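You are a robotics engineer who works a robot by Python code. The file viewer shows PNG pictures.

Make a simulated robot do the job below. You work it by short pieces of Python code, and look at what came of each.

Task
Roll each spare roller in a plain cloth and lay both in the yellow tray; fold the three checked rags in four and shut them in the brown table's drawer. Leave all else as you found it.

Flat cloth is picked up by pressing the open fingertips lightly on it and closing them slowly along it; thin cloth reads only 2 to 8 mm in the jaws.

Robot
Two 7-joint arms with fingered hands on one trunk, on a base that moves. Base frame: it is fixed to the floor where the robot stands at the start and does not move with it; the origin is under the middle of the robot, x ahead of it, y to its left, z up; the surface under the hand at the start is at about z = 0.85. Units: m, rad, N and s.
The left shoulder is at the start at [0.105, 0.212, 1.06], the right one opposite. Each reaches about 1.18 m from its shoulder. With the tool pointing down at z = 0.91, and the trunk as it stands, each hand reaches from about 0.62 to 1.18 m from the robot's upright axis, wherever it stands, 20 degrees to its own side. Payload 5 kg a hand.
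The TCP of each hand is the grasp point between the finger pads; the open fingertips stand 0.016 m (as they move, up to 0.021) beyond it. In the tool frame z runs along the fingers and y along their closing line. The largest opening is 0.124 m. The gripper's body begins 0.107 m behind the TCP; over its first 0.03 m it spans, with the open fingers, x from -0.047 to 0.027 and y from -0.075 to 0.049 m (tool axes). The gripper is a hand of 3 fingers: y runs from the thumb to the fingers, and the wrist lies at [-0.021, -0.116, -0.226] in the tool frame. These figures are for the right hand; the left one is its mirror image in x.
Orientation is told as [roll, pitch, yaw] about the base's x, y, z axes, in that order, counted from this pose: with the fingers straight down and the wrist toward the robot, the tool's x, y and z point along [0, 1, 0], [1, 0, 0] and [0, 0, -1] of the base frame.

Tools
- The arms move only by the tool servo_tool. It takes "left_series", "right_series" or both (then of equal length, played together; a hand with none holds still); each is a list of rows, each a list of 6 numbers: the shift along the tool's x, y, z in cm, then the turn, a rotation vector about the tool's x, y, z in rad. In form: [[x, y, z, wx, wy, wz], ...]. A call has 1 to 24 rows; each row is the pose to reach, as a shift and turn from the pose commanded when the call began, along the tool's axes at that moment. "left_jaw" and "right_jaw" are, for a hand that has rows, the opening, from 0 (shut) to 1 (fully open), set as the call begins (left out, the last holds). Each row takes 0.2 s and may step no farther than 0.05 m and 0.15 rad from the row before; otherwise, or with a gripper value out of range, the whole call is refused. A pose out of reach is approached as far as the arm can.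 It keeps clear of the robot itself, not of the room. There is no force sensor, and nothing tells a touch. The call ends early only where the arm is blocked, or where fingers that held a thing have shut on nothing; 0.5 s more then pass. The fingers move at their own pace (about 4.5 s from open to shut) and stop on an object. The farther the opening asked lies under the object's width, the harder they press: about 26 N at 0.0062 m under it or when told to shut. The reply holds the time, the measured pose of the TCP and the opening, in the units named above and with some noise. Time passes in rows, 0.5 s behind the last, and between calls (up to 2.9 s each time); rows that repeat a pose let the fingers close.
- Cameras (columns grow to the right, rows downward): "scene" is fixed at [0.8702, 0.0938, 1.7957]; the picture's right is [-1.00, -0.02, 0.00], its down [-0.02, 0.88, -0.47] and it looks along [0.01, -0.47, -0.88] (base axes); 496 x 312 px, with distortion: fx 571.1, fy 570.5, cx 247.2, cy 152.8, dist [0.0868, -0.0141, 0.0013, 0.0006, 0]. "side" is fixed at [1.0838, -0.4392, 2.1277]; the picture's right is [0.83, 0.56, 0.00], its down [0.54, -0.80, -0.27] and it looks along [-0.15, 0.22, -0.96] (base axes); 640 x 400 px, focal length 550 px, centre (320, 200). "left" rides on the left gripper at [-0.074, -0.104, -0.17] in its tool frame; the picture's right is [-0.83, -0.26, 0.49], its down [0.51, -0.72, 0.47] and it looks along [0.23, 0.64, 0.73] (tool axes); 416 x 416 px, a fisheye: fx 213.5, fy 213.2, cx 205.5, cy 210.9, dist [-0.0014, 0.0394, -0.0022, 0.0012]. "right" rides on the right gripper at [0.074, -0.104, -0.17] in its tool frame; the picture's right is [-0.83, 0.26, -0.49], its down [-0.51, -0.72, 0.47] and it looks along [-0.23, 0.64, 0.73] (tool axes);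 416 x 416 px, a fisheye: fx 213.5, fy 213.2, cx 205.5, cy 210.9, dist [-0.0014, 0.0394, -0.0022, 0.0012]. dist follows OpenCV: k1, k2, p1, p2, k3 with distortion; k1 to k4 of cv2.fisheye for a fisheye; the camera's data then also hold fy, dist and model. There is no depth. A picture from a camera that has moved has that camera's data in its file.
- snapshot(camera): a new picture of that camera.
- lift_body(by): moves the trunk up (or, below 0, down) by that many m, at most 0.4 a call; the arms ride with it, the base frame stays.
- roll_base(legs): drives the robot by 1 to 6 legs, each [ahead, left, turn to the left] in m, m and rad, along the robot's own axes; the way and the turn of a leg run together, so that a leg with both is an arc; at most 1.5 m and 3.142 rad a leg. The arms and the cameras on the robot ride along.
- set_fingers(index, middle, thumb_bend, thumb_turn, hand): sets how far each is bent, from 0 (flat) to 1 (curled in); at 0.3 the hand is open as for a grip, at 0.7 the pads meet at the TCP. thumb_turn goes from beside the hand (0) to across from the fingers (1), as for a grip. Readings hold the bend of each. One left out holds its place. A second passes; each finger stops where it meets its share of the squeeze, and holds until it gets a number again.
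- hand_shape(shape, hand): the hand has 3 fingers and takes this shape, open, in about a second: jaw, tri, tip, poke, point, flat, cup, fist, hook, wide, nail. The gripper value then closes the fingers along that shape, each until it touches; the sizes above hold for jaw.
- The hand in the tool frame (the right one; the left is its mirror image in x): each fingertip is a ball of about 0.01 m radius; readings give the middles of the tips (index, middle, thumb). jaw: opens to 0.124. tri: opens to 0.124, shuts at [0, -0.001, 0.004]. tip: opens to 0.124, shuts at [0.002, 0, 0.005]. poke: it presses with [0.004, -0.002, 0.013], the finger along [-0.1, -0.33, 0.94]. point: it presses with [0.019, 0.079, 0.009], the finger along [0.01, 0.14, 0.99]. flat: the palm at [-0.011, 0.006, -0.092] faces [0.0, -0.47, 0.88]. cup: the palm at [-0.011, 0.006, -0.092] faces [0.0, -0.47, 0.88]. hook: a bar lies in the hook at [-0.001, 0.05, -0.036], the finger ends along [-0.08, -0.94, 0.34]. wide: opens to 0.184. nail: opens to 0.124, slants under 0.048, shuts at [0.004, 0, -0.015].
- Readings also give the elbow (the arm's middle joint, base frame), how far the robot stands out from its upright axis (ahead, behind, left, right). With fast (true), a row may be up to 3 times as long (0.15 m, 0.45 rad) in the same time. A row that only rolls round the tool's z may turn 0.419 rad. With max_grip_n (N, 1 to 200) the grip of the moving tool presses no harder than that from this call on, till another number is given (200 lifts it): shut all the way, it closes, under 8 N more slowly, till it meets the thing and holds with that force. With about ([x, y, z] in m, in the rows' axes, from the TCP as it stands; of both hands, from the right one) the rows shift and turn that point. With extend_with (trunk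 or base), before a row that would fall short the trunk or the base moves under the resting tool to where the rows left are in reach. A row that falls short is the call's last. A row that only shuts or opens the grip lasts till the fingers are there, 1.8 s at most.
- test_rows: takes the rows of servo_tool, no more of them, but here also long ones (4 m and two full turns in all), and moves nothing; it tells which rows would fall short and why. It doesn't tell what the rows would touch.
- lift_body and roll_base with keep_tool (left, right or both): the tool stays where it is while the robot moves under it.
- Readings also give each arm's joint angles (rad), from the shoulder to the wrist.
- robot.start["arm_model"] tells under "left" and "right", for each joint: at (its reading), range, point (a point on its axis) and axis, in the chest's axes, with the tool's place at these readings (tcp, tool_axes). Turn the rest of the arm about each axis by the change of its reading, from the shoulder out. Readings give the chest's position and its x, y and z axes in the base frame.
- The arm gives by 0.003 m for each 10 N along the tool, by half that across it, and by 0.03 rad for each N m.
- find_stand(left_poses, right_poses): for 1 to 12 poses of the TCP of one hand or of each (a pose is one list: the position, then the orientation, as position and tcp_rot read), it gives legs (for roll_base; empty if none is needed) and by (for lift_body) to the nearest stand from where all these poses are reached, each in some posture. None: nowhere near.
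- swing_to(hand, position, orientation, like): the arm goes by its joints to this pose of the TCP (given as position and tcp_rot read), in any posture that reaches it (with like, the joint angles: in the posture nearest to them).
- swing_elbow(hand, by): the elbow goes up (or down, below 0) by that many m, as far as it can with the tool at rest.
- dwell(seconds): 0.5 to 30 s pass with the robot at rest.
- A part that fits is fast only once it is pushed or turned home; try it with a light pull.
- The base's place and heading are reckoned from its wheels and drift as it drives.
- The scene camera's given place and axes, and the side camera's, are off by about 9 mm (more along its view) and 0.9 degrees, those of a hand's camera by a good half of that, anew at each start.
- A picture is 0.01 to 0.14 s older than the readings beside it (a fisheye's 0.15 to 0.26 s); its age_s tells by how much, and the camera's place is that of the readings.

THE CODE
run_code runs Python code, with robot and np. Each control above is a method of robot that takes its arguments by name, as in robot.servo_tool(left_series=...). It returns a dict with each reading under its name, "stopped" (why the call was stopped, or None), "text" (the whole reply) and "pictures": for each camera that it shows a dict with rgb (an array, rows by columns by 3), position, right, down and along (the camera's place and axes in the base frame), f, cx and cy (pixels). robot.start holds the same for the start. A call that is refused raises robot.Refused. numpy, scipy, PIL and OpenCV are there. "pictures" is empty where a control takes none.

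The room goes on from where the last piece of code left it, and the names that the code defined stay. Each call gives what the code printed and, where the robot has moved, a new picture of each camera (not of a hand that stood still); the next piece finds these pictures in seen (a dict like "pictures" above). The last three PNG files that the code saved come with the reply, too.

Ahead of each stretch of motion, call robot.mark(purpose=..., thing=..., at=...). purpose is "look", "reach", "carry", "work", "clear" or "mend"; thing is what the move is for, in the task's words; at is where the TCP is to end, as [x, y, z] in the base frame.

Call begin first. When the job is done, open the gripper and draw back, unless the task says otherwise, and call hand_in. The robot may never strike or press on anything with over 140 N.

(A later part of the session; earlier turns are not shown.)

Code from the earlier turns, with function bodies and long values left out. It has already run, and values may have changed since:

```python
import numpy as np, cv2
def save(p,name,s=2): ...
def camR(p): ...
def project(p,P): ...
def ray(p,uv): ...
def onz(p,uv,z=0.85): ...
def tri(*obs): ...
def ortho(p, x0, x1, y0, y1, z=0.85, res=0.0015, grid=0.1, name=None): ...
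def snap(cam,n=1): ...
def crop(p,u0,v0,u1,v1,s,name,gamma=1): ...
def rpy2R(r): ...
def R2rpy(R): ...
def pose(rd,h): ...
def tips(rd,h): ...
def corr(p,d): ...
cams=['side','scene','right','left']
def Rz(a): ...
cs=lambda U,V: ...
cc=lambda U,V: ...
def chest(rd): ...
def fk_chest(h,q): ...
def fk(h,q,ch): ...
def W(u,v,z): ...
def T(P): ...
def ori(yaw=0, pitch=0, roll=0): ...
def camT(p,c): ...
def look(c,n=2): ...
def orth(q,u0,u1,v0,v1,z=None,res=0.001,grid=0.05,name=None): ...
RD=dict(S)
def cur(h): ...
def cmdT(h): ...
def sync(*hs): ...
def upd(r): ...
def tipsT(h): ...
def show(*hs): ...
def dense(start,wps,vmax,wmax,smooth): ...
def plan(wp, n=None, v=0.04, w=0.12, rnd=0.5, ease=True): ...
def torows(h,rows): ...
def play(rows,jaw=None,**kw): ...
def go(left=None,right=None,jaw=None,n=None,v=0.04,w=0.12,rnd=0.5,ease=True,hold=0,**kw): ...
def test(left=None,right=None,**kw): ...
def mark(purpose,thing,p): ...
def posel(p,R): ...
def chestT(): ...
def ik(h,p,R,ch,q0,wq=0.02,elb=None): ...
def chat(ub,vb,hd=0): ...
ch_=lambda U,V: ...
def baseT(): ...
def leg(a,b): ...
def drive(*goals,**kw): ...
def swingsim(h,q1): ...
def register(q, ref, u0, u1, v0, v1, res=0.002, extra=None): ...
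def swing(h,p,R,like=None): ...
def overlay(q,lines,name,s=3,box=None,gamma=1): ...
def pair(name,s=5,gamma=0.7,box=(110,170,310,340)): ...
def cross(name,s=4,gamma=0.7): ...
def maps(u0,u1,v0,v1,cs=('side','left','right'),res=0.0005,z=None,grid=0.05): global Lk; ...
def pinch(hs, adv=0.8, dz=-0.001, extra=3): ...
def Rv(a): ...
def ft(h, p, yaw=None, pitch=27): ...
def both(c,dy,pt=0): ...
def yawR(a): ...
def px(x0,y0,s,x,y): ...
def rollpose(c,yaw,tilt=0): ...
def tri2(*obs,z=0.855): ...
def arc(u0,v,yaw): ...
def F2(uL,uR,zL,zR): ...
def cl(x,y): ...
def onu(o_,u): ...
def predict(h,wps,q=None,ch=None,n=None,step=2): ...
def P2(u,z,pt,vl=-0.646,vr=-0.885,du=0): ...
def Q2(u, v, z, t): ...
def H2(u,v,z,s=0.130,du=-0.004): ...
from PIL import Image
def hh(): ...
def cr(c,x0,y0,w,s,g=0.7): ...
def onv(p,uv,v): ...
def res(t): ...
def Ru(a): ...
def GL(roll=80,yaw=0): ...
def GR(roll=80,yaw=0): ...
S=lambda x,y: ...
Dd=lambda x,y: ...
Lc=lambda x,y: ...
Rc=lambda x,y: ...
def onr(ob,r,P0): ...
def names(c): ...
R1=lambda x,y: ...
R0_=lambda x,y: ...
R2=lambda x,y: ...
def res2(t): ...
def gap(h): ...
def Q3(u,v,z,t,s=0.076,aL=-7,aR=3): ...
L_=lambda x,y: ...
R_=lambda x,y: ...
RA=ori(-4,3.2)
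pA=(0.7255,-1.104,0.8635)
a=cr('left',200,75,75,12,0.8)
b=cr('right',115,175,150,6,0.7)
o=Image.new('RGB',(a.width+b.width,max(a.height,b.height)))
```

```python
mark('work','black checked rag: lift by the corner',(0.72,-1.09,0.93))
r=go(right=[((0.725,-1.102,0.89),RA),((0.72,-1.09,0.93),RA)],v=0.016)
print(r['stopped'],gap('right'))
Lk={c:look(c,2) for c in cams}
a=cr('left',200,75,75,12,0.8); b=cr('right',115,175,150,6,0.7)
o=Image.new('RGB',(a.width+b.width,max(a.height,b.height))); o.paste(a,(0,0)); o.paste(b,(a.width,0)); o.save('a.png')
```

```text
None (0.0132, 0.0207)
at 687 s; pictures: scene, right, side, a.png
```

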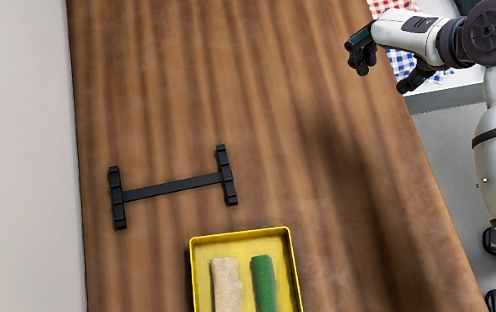

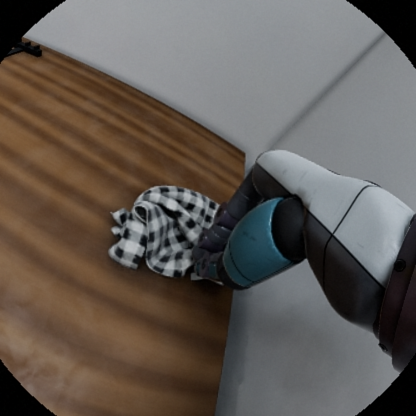

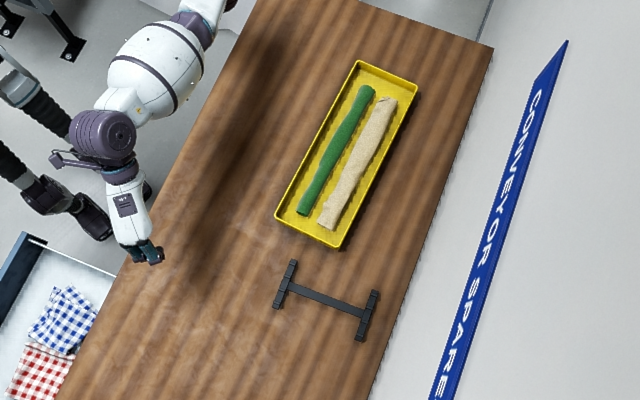

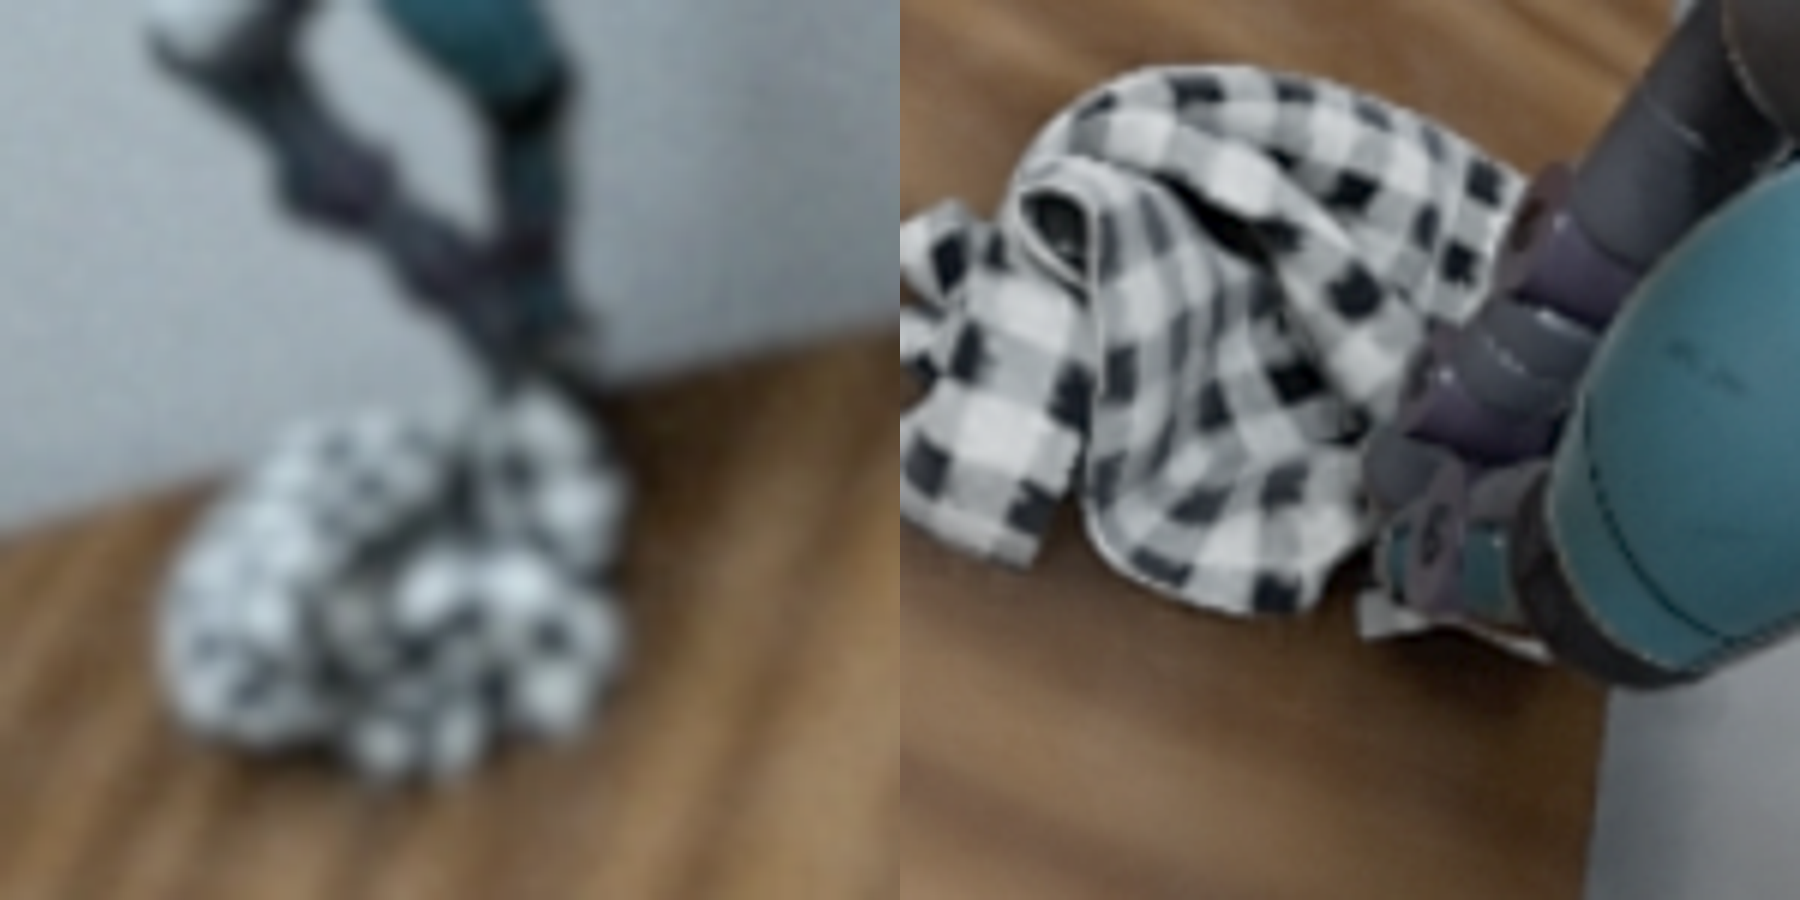

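```python
Rw=[((0.72,-1.05,1.03),ori(-4,4)),((0.69,-0.93,1.16),ori(0,8)),((0.66,-0.80,1.26),ori(5,14))]
predict('right',Rw,step=3)
mark('work','black checked rag: lift by the corner so that it hangs',(0.66,-0.80,1.26))
r=go(right=Rw,v=0.026)
print(r['stopped'],gap('right')); show('right')
Lk={c:look(c,2) for c in cams}; hh()
```

```text
[ 0.72  -1.084  0.945] elbow [ 0.151 -1.04   1.183] q [ 1.52  0.75 -1.17  1.11  1.25 -0.85  0.03] err 0.0000
   [ 0.716 -1.033  1.047] elbow [ 0.14  -1.056  1.218] q [ 1.61  0.8  -1.16  1.31  1.19 -0.98  0.19] err 0.0000
   [ 0.696 -0.954  1.134] elbow [ 0.13  -1.066  1.244] q [ 1.67  0.84 -1.14  1.54  1.15 -1.08  0.34] err 0.0000
   [ 0.675 -0.865  1.21 ] elbow [ 0.137 -1.065  1.266] q [ 1.74  0.83 -1.12  1.73  1.12 -1.15  0.48] err 0.0000
   [ 0.66 -0.8   1.26] elbow [ 0.152 -1.059  1.282] q [ 1.78  0.8  -1.1   1.83  1.11 -1.2   0.57] err 0.0000
None (0.0143, 0.0198)
right T [ 0.659  -0.7997  1.2616] rpy [  0.  -14.1   4.9] err mm [-1.   0.3  1.6] rot [ 0.    -0.002 -0.002] w 0.0 bend [0.71, 0.71, 0.7, 1.0] 
   q [1.791, 0.799, -1.098, 1.834, 1.108, -1.201, 0.576] elbow [ 0.151 -1.06   1.283] tips [[0.007, -0.0002, 0.0038], [-0.0148, 0.0042, 0.0036], [-0.0022, -0.0111, 0.0043]]
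at 691 s; pictures: scene, right, side, hh.png
```

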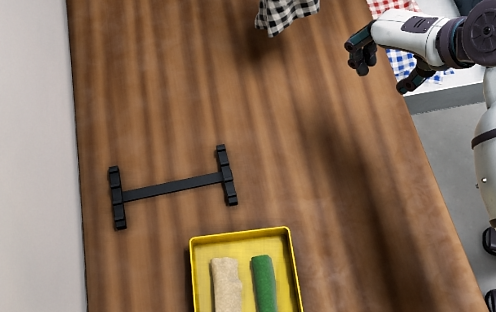

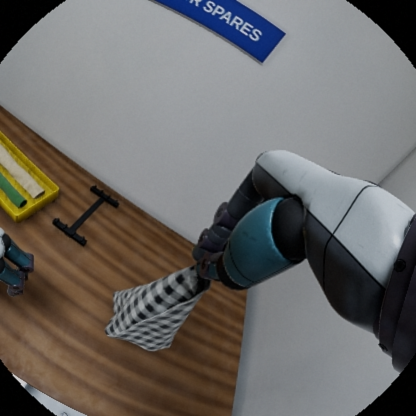

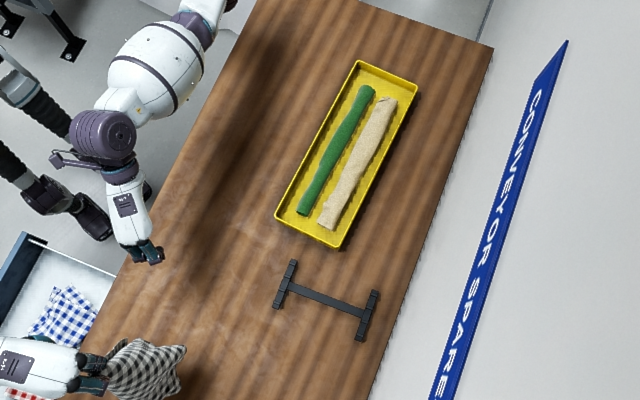

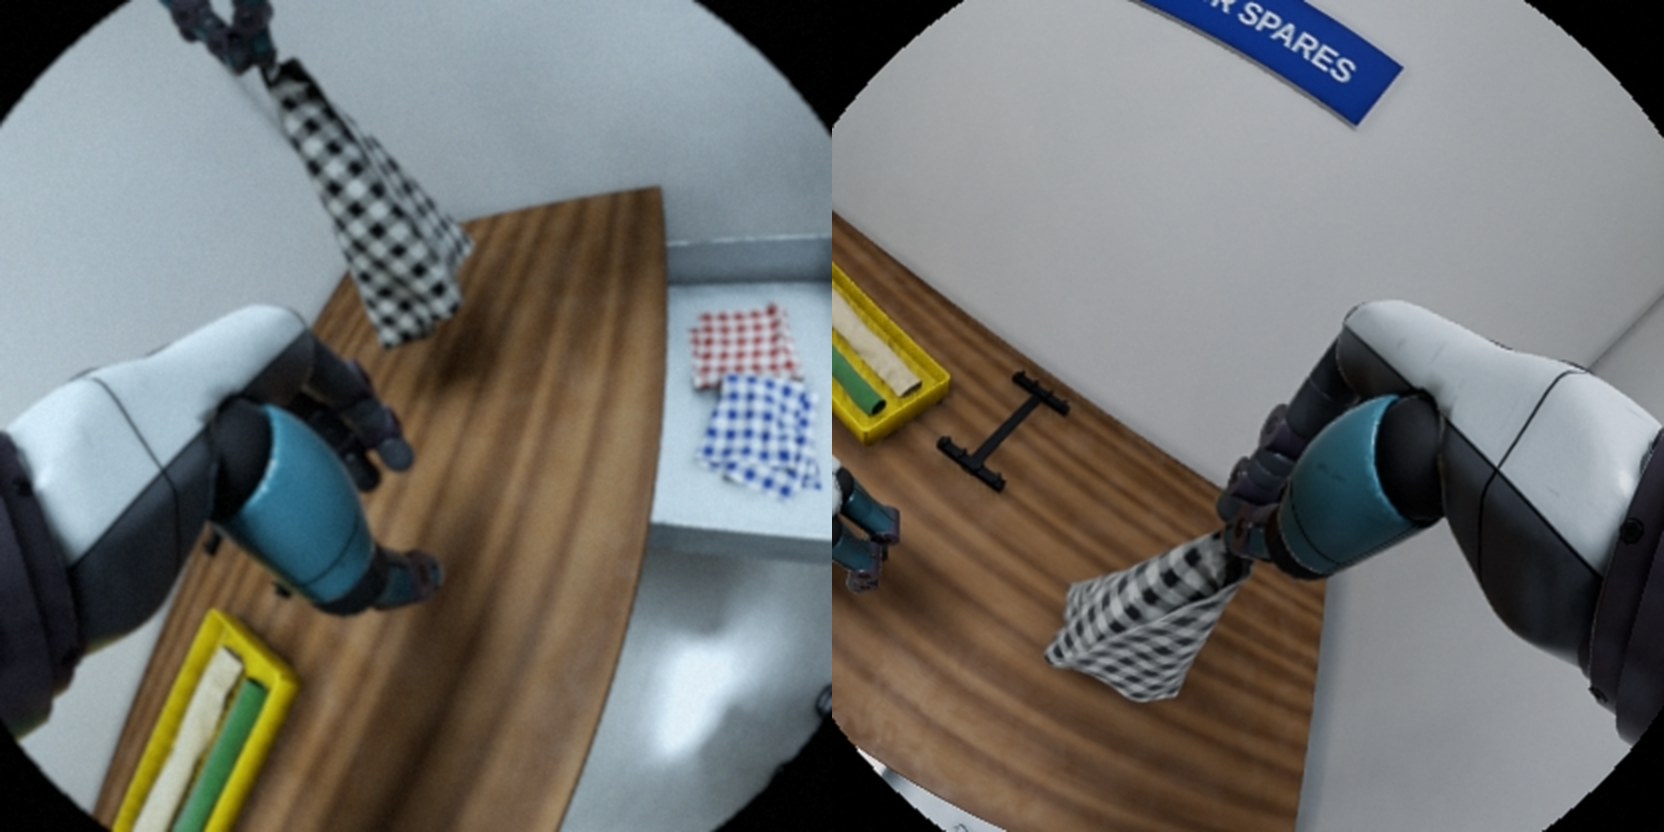

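```python
Lk={c:look(c,4) for c in cams}
a=cr('left',100,15,170,6,0.8); b=cr('right',95,245,125,8,0.7)
o=Image.new('RGB',(a.width+b.width,max(a.height,b.height))); o.paste(a,(0,0)); o.paste(b,(a.width,0)); o.save('a.png')
crop(Lk['scene'],240,0,335,50,12,'sc.png',0.7)
crop(Lk['side'],70,320,200,400,10,'sd.png',0.7)
```

```text
at 696 s; pictures: sc.png, sd.png
```

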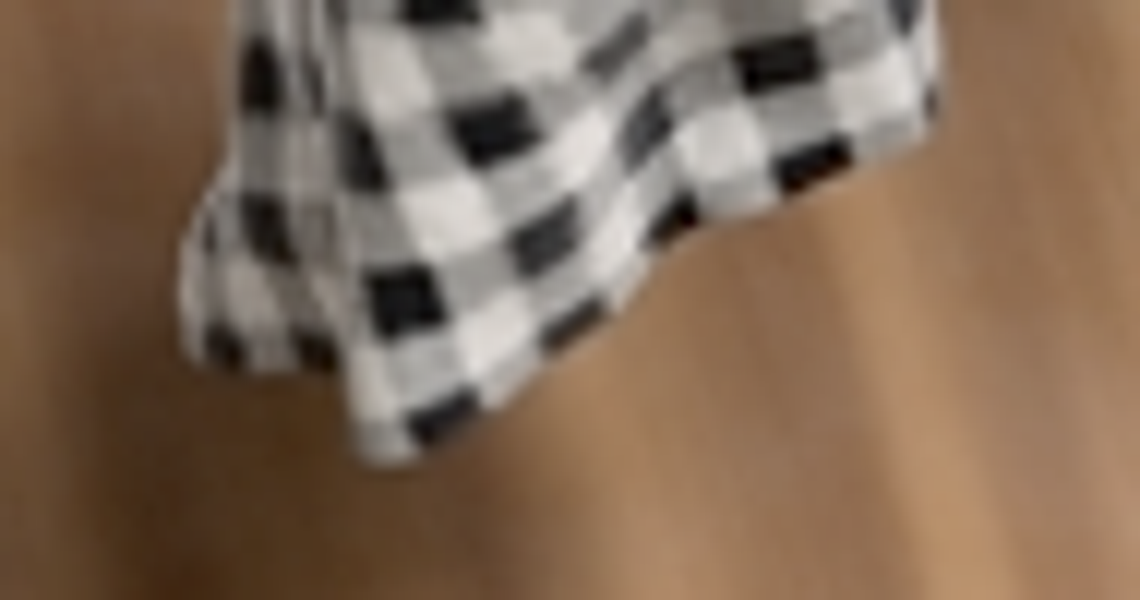

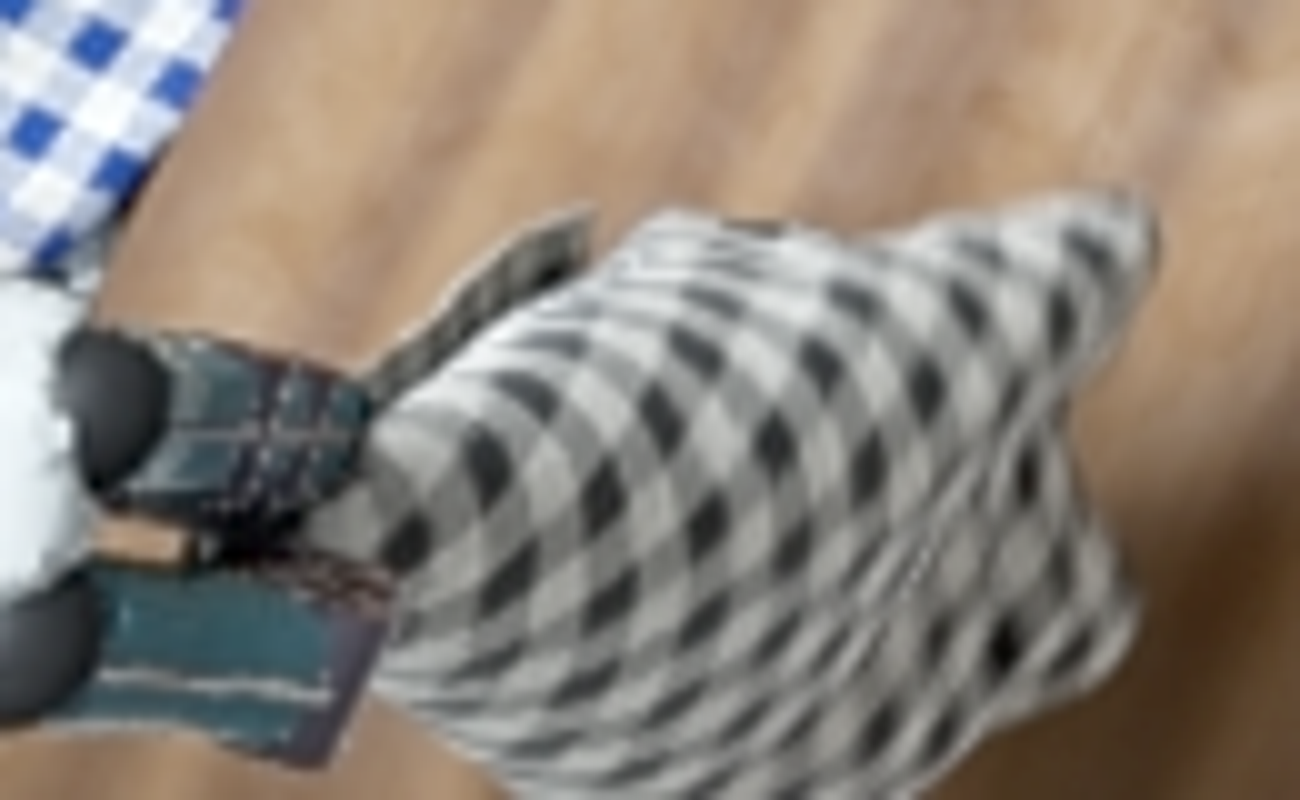

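View a.png

```text
The path a.png is not an absolute path, it should start with `/`. Maybe you meant /a.png?
```

```python
a=cr('left',100,15,170,6,0.8); b=cr('right',95,245,125,8,0.7)
a.save('l.png'); b.save('r.png')
```

```text
at 696 s; pictures: l.png, r.png
```

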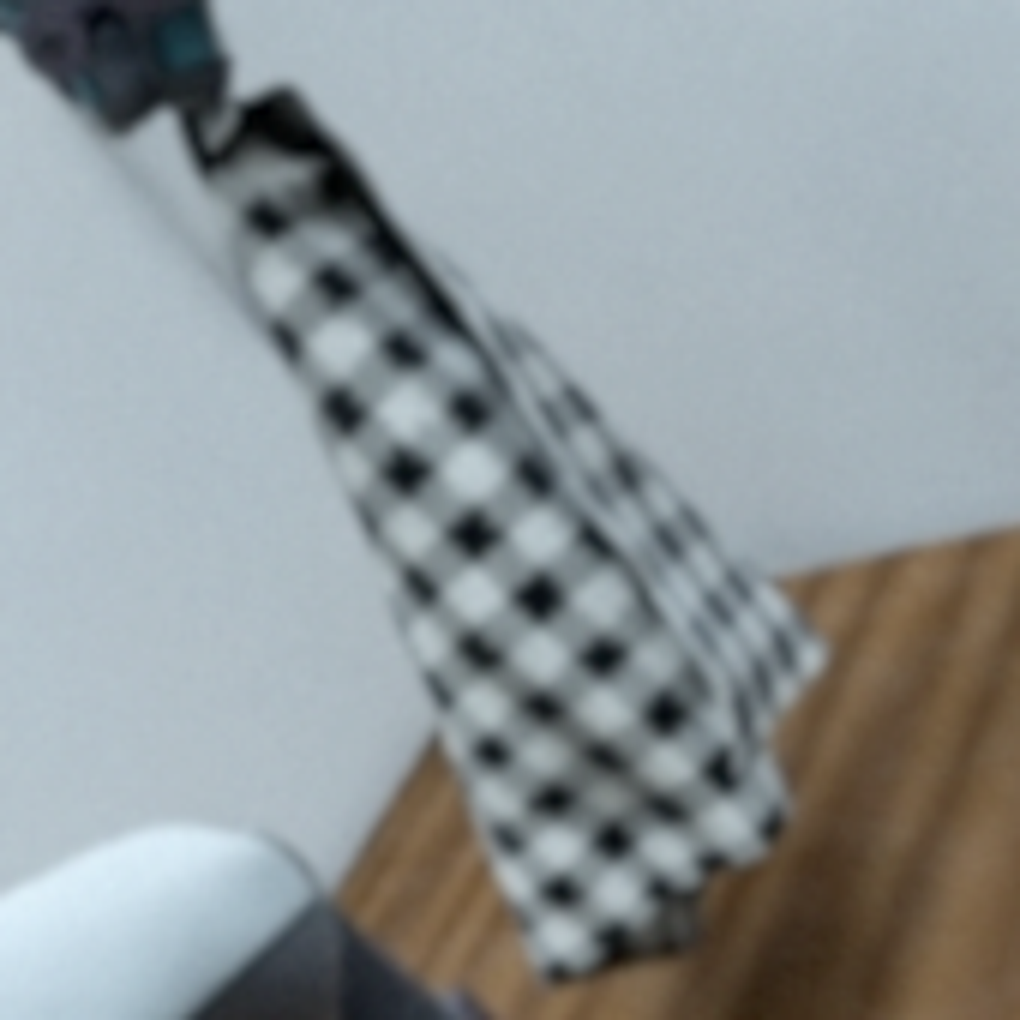

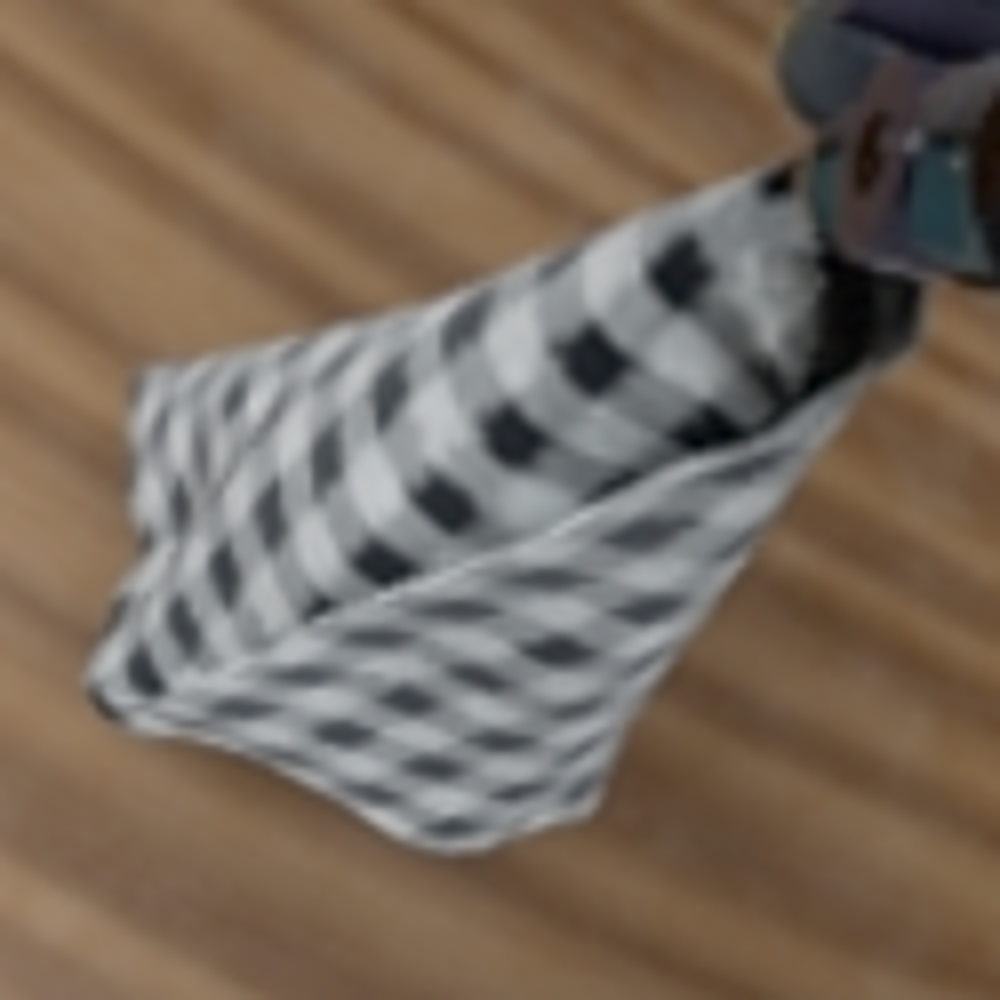

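```python
L_=lambda x,y:(Lk['left'],px(100,15,6,x,y)); R_=lambda x,y:(Lk['right'],px(95,245,8,x,y))
S_=lambda x,y:(Lk['side'],px(70,320,10,x,y)); C_=lambda x,y:(Lk['scene'],px(240,0,12,x,y))
print('B?',tri(S_(592,208),L_(745,765)),tri(S_(592,208),R_(130,715)),tri(L_(745,765),R_(130,715)),tri(L_(745,765),R_(165,700)))
print('hem near',tri(L_(790,825),C_(935,115)),tri(L_(790,825),S_(660,215)),tri(L_(790,825),R_(90,690)))
print('far lobe',tri(L_(550,980),C_(390,460)),tri(L_(550,980),S_(1140,200)),tri(L_(550,980),R_(145,370)))
print('near lobe',tri(L_(825,655),R_(450,850)))
print('low',tri(C_(200,365),S_(1140,610)),tri(C_(200,365),L_(690,940)))
print(cur('right')[0])
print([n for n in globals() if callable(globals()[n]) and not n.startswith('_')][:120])
```

```text
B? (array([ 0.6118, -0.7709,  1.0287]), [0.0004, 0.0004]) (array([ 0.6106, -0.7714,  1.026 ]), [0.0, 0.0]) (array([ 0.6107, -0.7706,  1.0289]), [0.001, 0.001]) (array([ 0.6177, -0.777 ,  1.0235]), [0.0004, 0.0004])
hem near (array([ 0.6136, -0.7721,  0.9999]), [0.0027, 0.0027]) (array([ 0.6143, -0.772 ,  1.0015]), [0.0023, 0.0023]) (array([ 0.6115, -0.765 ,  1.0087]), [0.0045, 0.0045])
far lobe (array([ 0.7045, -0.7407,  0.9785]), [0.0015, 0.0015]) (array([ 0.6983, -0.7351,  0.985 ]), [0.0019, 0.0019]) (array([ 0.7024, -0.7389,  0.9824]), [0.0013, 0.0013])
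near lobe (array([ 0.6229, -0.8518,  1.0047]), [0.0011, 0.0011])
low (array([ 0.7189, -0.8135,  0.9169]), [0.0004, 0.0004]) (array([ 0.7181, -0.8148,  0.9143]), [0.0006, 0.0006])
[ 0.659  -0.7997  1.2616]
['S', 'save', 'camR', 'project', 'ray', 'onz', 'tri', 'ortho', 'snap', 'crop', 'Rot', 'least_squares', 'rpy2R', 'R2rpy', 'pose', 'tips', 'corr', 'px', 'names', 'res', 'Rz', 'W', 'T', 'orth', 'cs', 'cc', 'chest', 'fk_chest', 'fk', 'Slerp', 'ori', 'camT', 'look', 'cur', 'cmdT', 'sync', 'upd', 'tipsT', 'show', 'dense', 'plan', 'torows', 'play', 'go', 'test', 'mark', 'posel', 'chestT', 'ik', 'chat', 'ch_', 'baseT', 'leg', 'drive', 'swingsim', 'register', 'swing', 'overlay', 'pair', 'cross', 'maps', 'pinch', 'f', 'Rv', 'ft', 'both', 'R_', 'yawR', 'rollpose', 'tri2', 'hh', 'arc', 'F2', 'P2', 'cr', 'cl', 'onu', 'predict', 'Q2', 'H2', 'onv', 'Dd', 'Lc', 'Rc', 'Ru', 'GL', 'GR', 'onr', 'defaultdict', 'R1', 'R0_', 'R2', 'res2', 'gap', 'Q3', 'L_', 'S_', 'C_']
at 696 s; pictures: none, as the robot has not moved
```

```python
b=[((770,825),(100,705)),((720,770),(145,675)),((665,712),(185,628)),((603,657),(225,572)),((540,597),(272,515)),((473,533),(325,455)),((405,472),(390,390)),((342,410),(465,320))]
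for l,r_ in b: print('b',tri(L_(*l),R_(*r_)))
a_=[((267,218),(680,272)),((335,283),(590,362)),((403,350),(512,437)),((468,408),(442,505)),((533,470),(380,565))]
for l,r_ in a_: print('a',tri(L_(*l),R_(*r_)))
a_=[((335,283),(680,272)),((403,350),(590,362)),((468,408),(512,437)),((533,470),(442,505)),((597,540),(380,565))]
for l,r_ in a_: print('a2',tri(L_(*l),R_(*r_)))
# flap edge: points of the right picture against the edge line in the left picture
el=np.array([(370,200),(440,300),(500,380),(560,460),(620,545),(670,625),(715,700),(745,765)],float)
tt=np.linspace(0,len(el)-1,200); E=np.stack([np.interp(tt,np.arange(len(el)),el[:,k]) for k in range(2)],1)
for p in [(740,440),(600,505),(450,565),(320,620),(230,665),(165,700)]:
    best=min((tri(L_(*e),R_(*p)) for e in E),key=lambda t:sum(t[1])); print('edge',best)
```

```text
b (array([ 0.6132, -0.7662,  1.0097]), [0.0003, 0.0003])
b (array([ 0.6195, -0.77  ,  1.0289]), [0.0002, 0.0002])
b (array([ 0.6259, -0.7714,  1.0506]), [0.0006, 0.0006])
b (array([ 0.6331, -0.7716,  1.072 ]), [0.001, 0.001])
b (array([ 0.6395, -0.7726,  1.0942]), [0.0014, 0.0014])
b (array([ 0.6454, -0.7737,  1.1174]), [0.0014, 0.0014])
b (array([ 0.6524, -0.7758,  1.1394]), [0.0012, 0.0012])
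b (array([ 0.6591, -0.7789,  1.161 ]), [0.0014, 0.0014])
a (array([ 0.6537, -0.7954,  1.2104]), [0.0015, 0.0015])
a (array([ 0.648 , -0.7939,  1.1872]), [0.0011, 0.0011])
a (array([ 0.643 , -0.7927,  1.1638]), [0.001, 0.001])
a (array([ 0.6364, -0.7911,  1.1429]), [0.001, 0.001])
a (array([ 0.6305, -0.7898,  1.121 ]), [0.001, 0.001])
a2 (array([ 0.6646, -0.8046,  1.1881]), [0.007, 0.007])
a2 (array([ 0.6581, -0.8027,  1.1631]), [0.0063, 0.0063])
a2 (array([ 0.6506, -0.8004,  1.1412]), [0.0062, 0.0062])
a2 (array([ 0.6436, -0.7985,  1.1183]), [0.0059, 0.0059])
a2 (array([ 0.6382, -0.7971,  1.093 ]), [0.0054, 0.0054])
edge (array([ 0.6416, -0.816 ,  1.1983]), [0.0012, 0.0012])
edge (array([ 0.6324, -0.8048,  1.1794]), [0.0, 0.0])
edge (array([ 0.6239, -0.7935,  1.1529]), [0.0, 0.0])
edge (array([ 0.6152, -0.783 ,  1.1261]), [0.0, 0.0])
edge (array([ 0.6108, -0.7771,  1.0932]), [0.0, 0.0])
edge (array([ 0.611 , -0.7741,  1.0497]), [0.0, 0.0])
at 696 s; pictures: none, as the robot has not moved
```

```python
for roll,yaw in ((60,-10),(60,0),(65,-5),(70,-10),(50,0),(55,-10)):
    q=np.array(RD['left_joint angles']); rows=plan({'left':[((0.58,-0.56,1.14),GL(roll*0.7,yaw-10)),((0.61,-0.68,1.12),GL(roll,yaw))]})['left']
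    mn=9;ez=9
    for p,R in rows: q,e,pts=ik('left',p,R,chestT(),q); mn=min(mn,abs(q[5])); ez=min(ez,pts[3][2])
    print(roll,yaw,'q',q.round(2),'min|q6| %.2f'%mn,'elbow',pts[3].round(3),'min z %.3f'%ez,'err %.4f'%e,'wrist',pts[5].round(3))
predict('right',[((0.66,-0.71,1.30),ori(-20,18))])
```

```text
60 -10 q [ 1.06  0.69 -0.75  2.11  0.67 -0.92  1.64] min|q6| 0.92 elbow [ 0.426 -0.065  1.038] min z 1.038 err 0.0000 wrist [ 0.532 -0.457  1.214]
60 0 q [ 1.04  0.64 -0.76  2.17  0.43 -1.08  1.85] min|q6| 1.08 elbow [ 0.42  -0.082  1.022] min z 1.022 err 0.0000 wrist [ 0.494 -0.474  1.214]
65 -5 q [ 0.98  0.66 -0.7   2.14  0.52 -0.91  1.76] min|q6| 0.91 elbow [ 0.405 -0.069  1.011] min z 1.011 err 0.0000 wrist [ 0.513 -0.457  1.196]
70 -10 q [ 0.94  0.67 -0.67  2.09  0.66 -0.75  1.66] min|q6| 0.75 elbow [ 0.395 -0.06   1.005] min z 1.005 err 0.0000 wrist [ 0.534 -0.444  1.177]
50 0 q [ 1.16  0.64 -0.83  2.16  0.5  -1.25  1.8 ] min|q6| 1.25 elbow [ 0.452 -0.096  1.057] min z 1.057 err 0.0000 wrist [ 0.494 -0.494  1.249]
55 -10 q [ 1.12  0.69 -0.78  2.11  0.68 -1.01  1.63] min|q6| 1.01 elbow [ 0.44  -0.07   1.054] min z 1.054 err 0.0000 wrist [ 0.53  -0.466  1.232]
   [ 0.66  -0.792  1.264] elbow [ 0.158 -1.057  1.285] q [ 1.8   0.78 -1.11  1.85  1.07 -1.23  0.64] err 0.0000
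   [ 0.66  -0.753  1.281] elbow [ 0.193 -1.036  1.297] q [ 1.84  0.7  -1.13  1.91  0.89 -1.4   0.92] err 0.0000
   [ 0.66  -0.716  1.297] elbow [ 0.232 -1.007  1.314] q [ 1.89  0.6  -1.17  1.93  0.78 -1.59  1.13] err 0.0000
   [ 0.66 -0.71  1.3 ] elbow [ 0.239 -1.001  1.317] q [ 1.9   0.58 -1.17  1.93  0.76 -1.63  1.16] err 0.0000
at 696 s; pictures: none, as the robot has not moved
```

```python
RL=GL(62,-5)
Lw=[((0.585,-0.555,1.10),GL(35,-28)),((0.612,-0.575,1.125),RL)]
Rw=[((0.66,-0.76,1.285),ori(-5,14)),((0.66,-0.715,1.30),ori(-15,14))]
mark('reach','black checked rag: second corner',(0.612,-0.575,1.125))
r=go(left=Lw,right=Rw,jaw={'left':0.04},v=0.02,w=0.12)
print(r['stopped'],gap('right')); show()
Lk={c:look(c,3) for c in cams}; hh()
```

```text
None (0.0143, 0.0198)
left T [ 0.6122 -0.5749  1.1257] rpy [-62.1   0.   -5. ] err mm [0.2 0.1 0.7] rot [-0.002  0.    -0.   ] w 0.0412 bend [0.57, 0.57, 0.57, 1.0] 
   q [0.927, 0.923, -0.642, 2.232, 0.691, -0.817, 1.744] elbow [0.378 0.042 1.074] tips [[-0.0083, 0.0304, 0.0053], [0.0166, 0.0301, 0.0042], [-0.0006, -0.0312, 0.003]]
right T [ 0.6589 -0.7143  1.3011] rpy [ -0.1 -14.2 -14.9] err mm [-1.1  0.7  1.1] rot [-0.003 -0.003  0.002] w 0.0 bend [0.71, 0.71, 0.7, 1.0] 
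   q [1.902, 0.604, -1.164, 1.897, 0.873, -1.56, 1.063] elbow [ 0.23  -1.008  1.323] tips [[0.007, -0.0002, 0.0038], [-0.0148, 0.0042, 0.0036], [-0.0022, -0.0111, 0.0043]]
at 700 s; pictures: scene, right, left, side, hh.png
```

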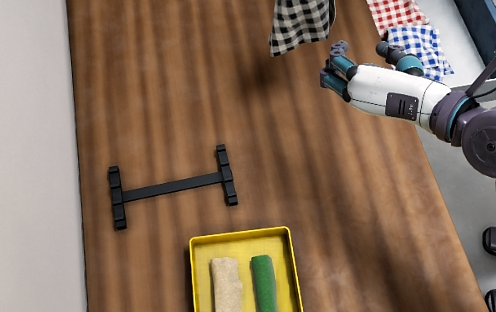

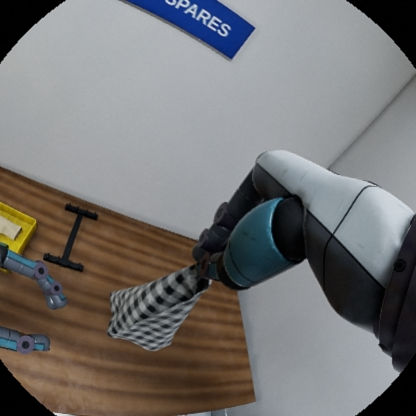

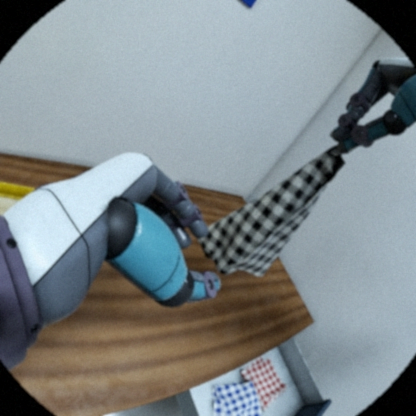

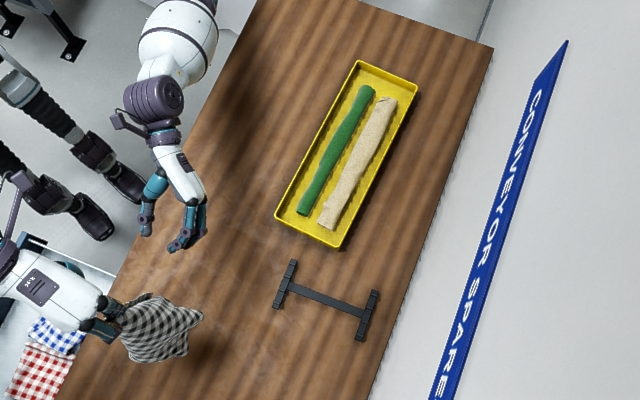

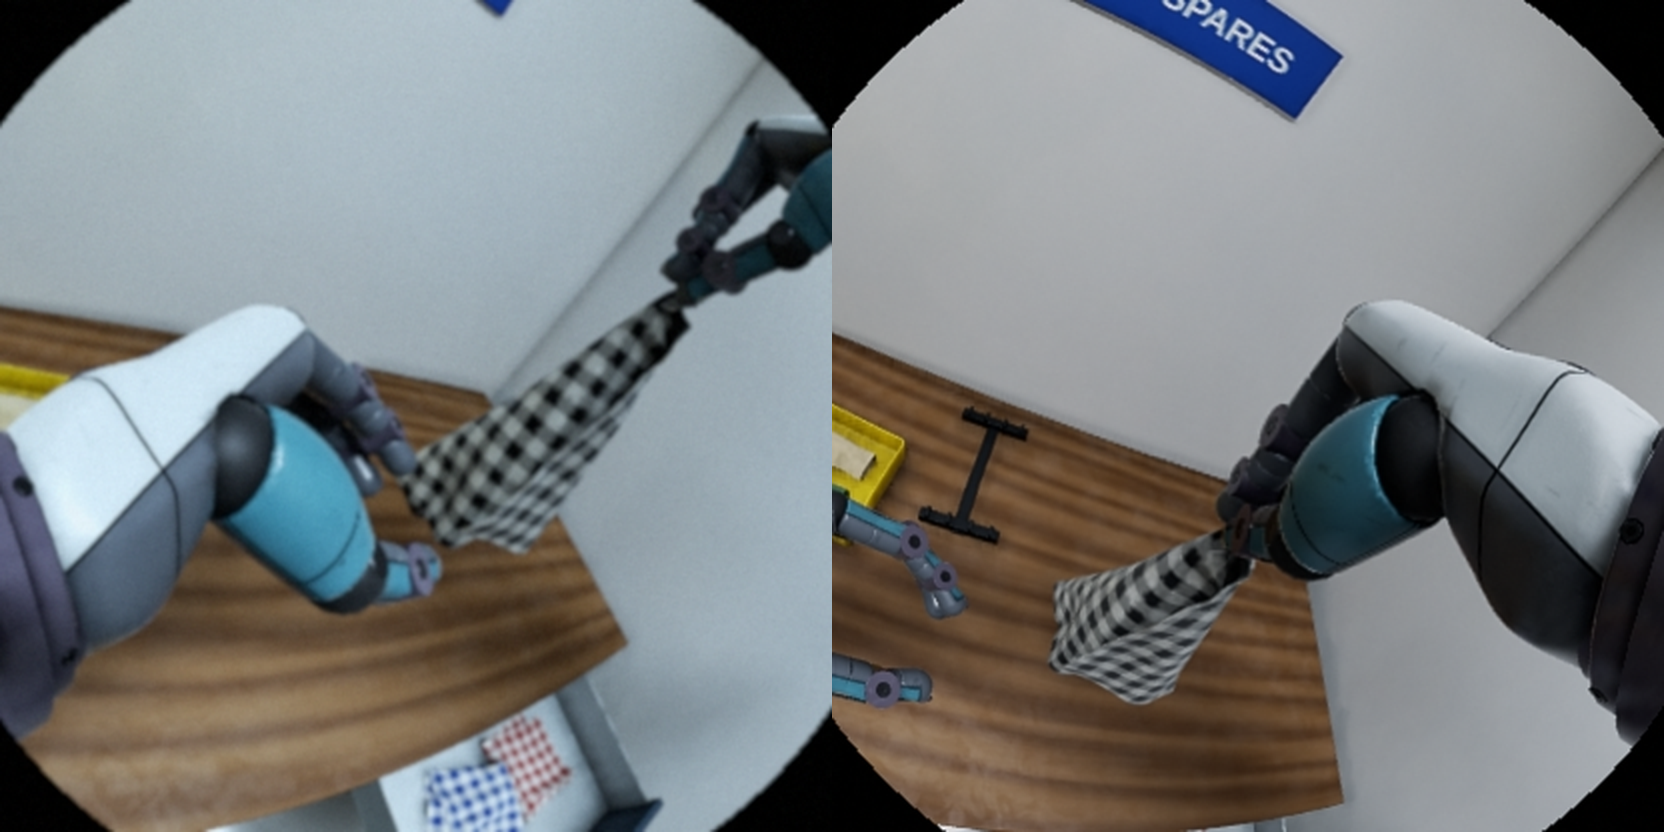

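```python
Lk={c:look(c,4) for c in cams}
cr('left',190,135,165,6,0.8).save('l.png'); cr('right',95,245,125,8,0.7).save('r.png')
a=crop(Lk['scene'],260,0,360,70,10,'sc.png',0.7)
crop(Lk['side'],100,280,220,375,8,'sd.png',0.7)
A=Image.open('sc.png');B=Image.open('sd.png'); o=Image.new('RGB',(A.width+B.width,max(A.height,B.height))); o.paste(A,(0,0)); o.paste(B,(A.width,0)); o.save('b.png')
import os; os.remove('sc.png'); os.remove('sd.png')
```

```text
at 700 s; pictures: l.png, r.png, b.png
```

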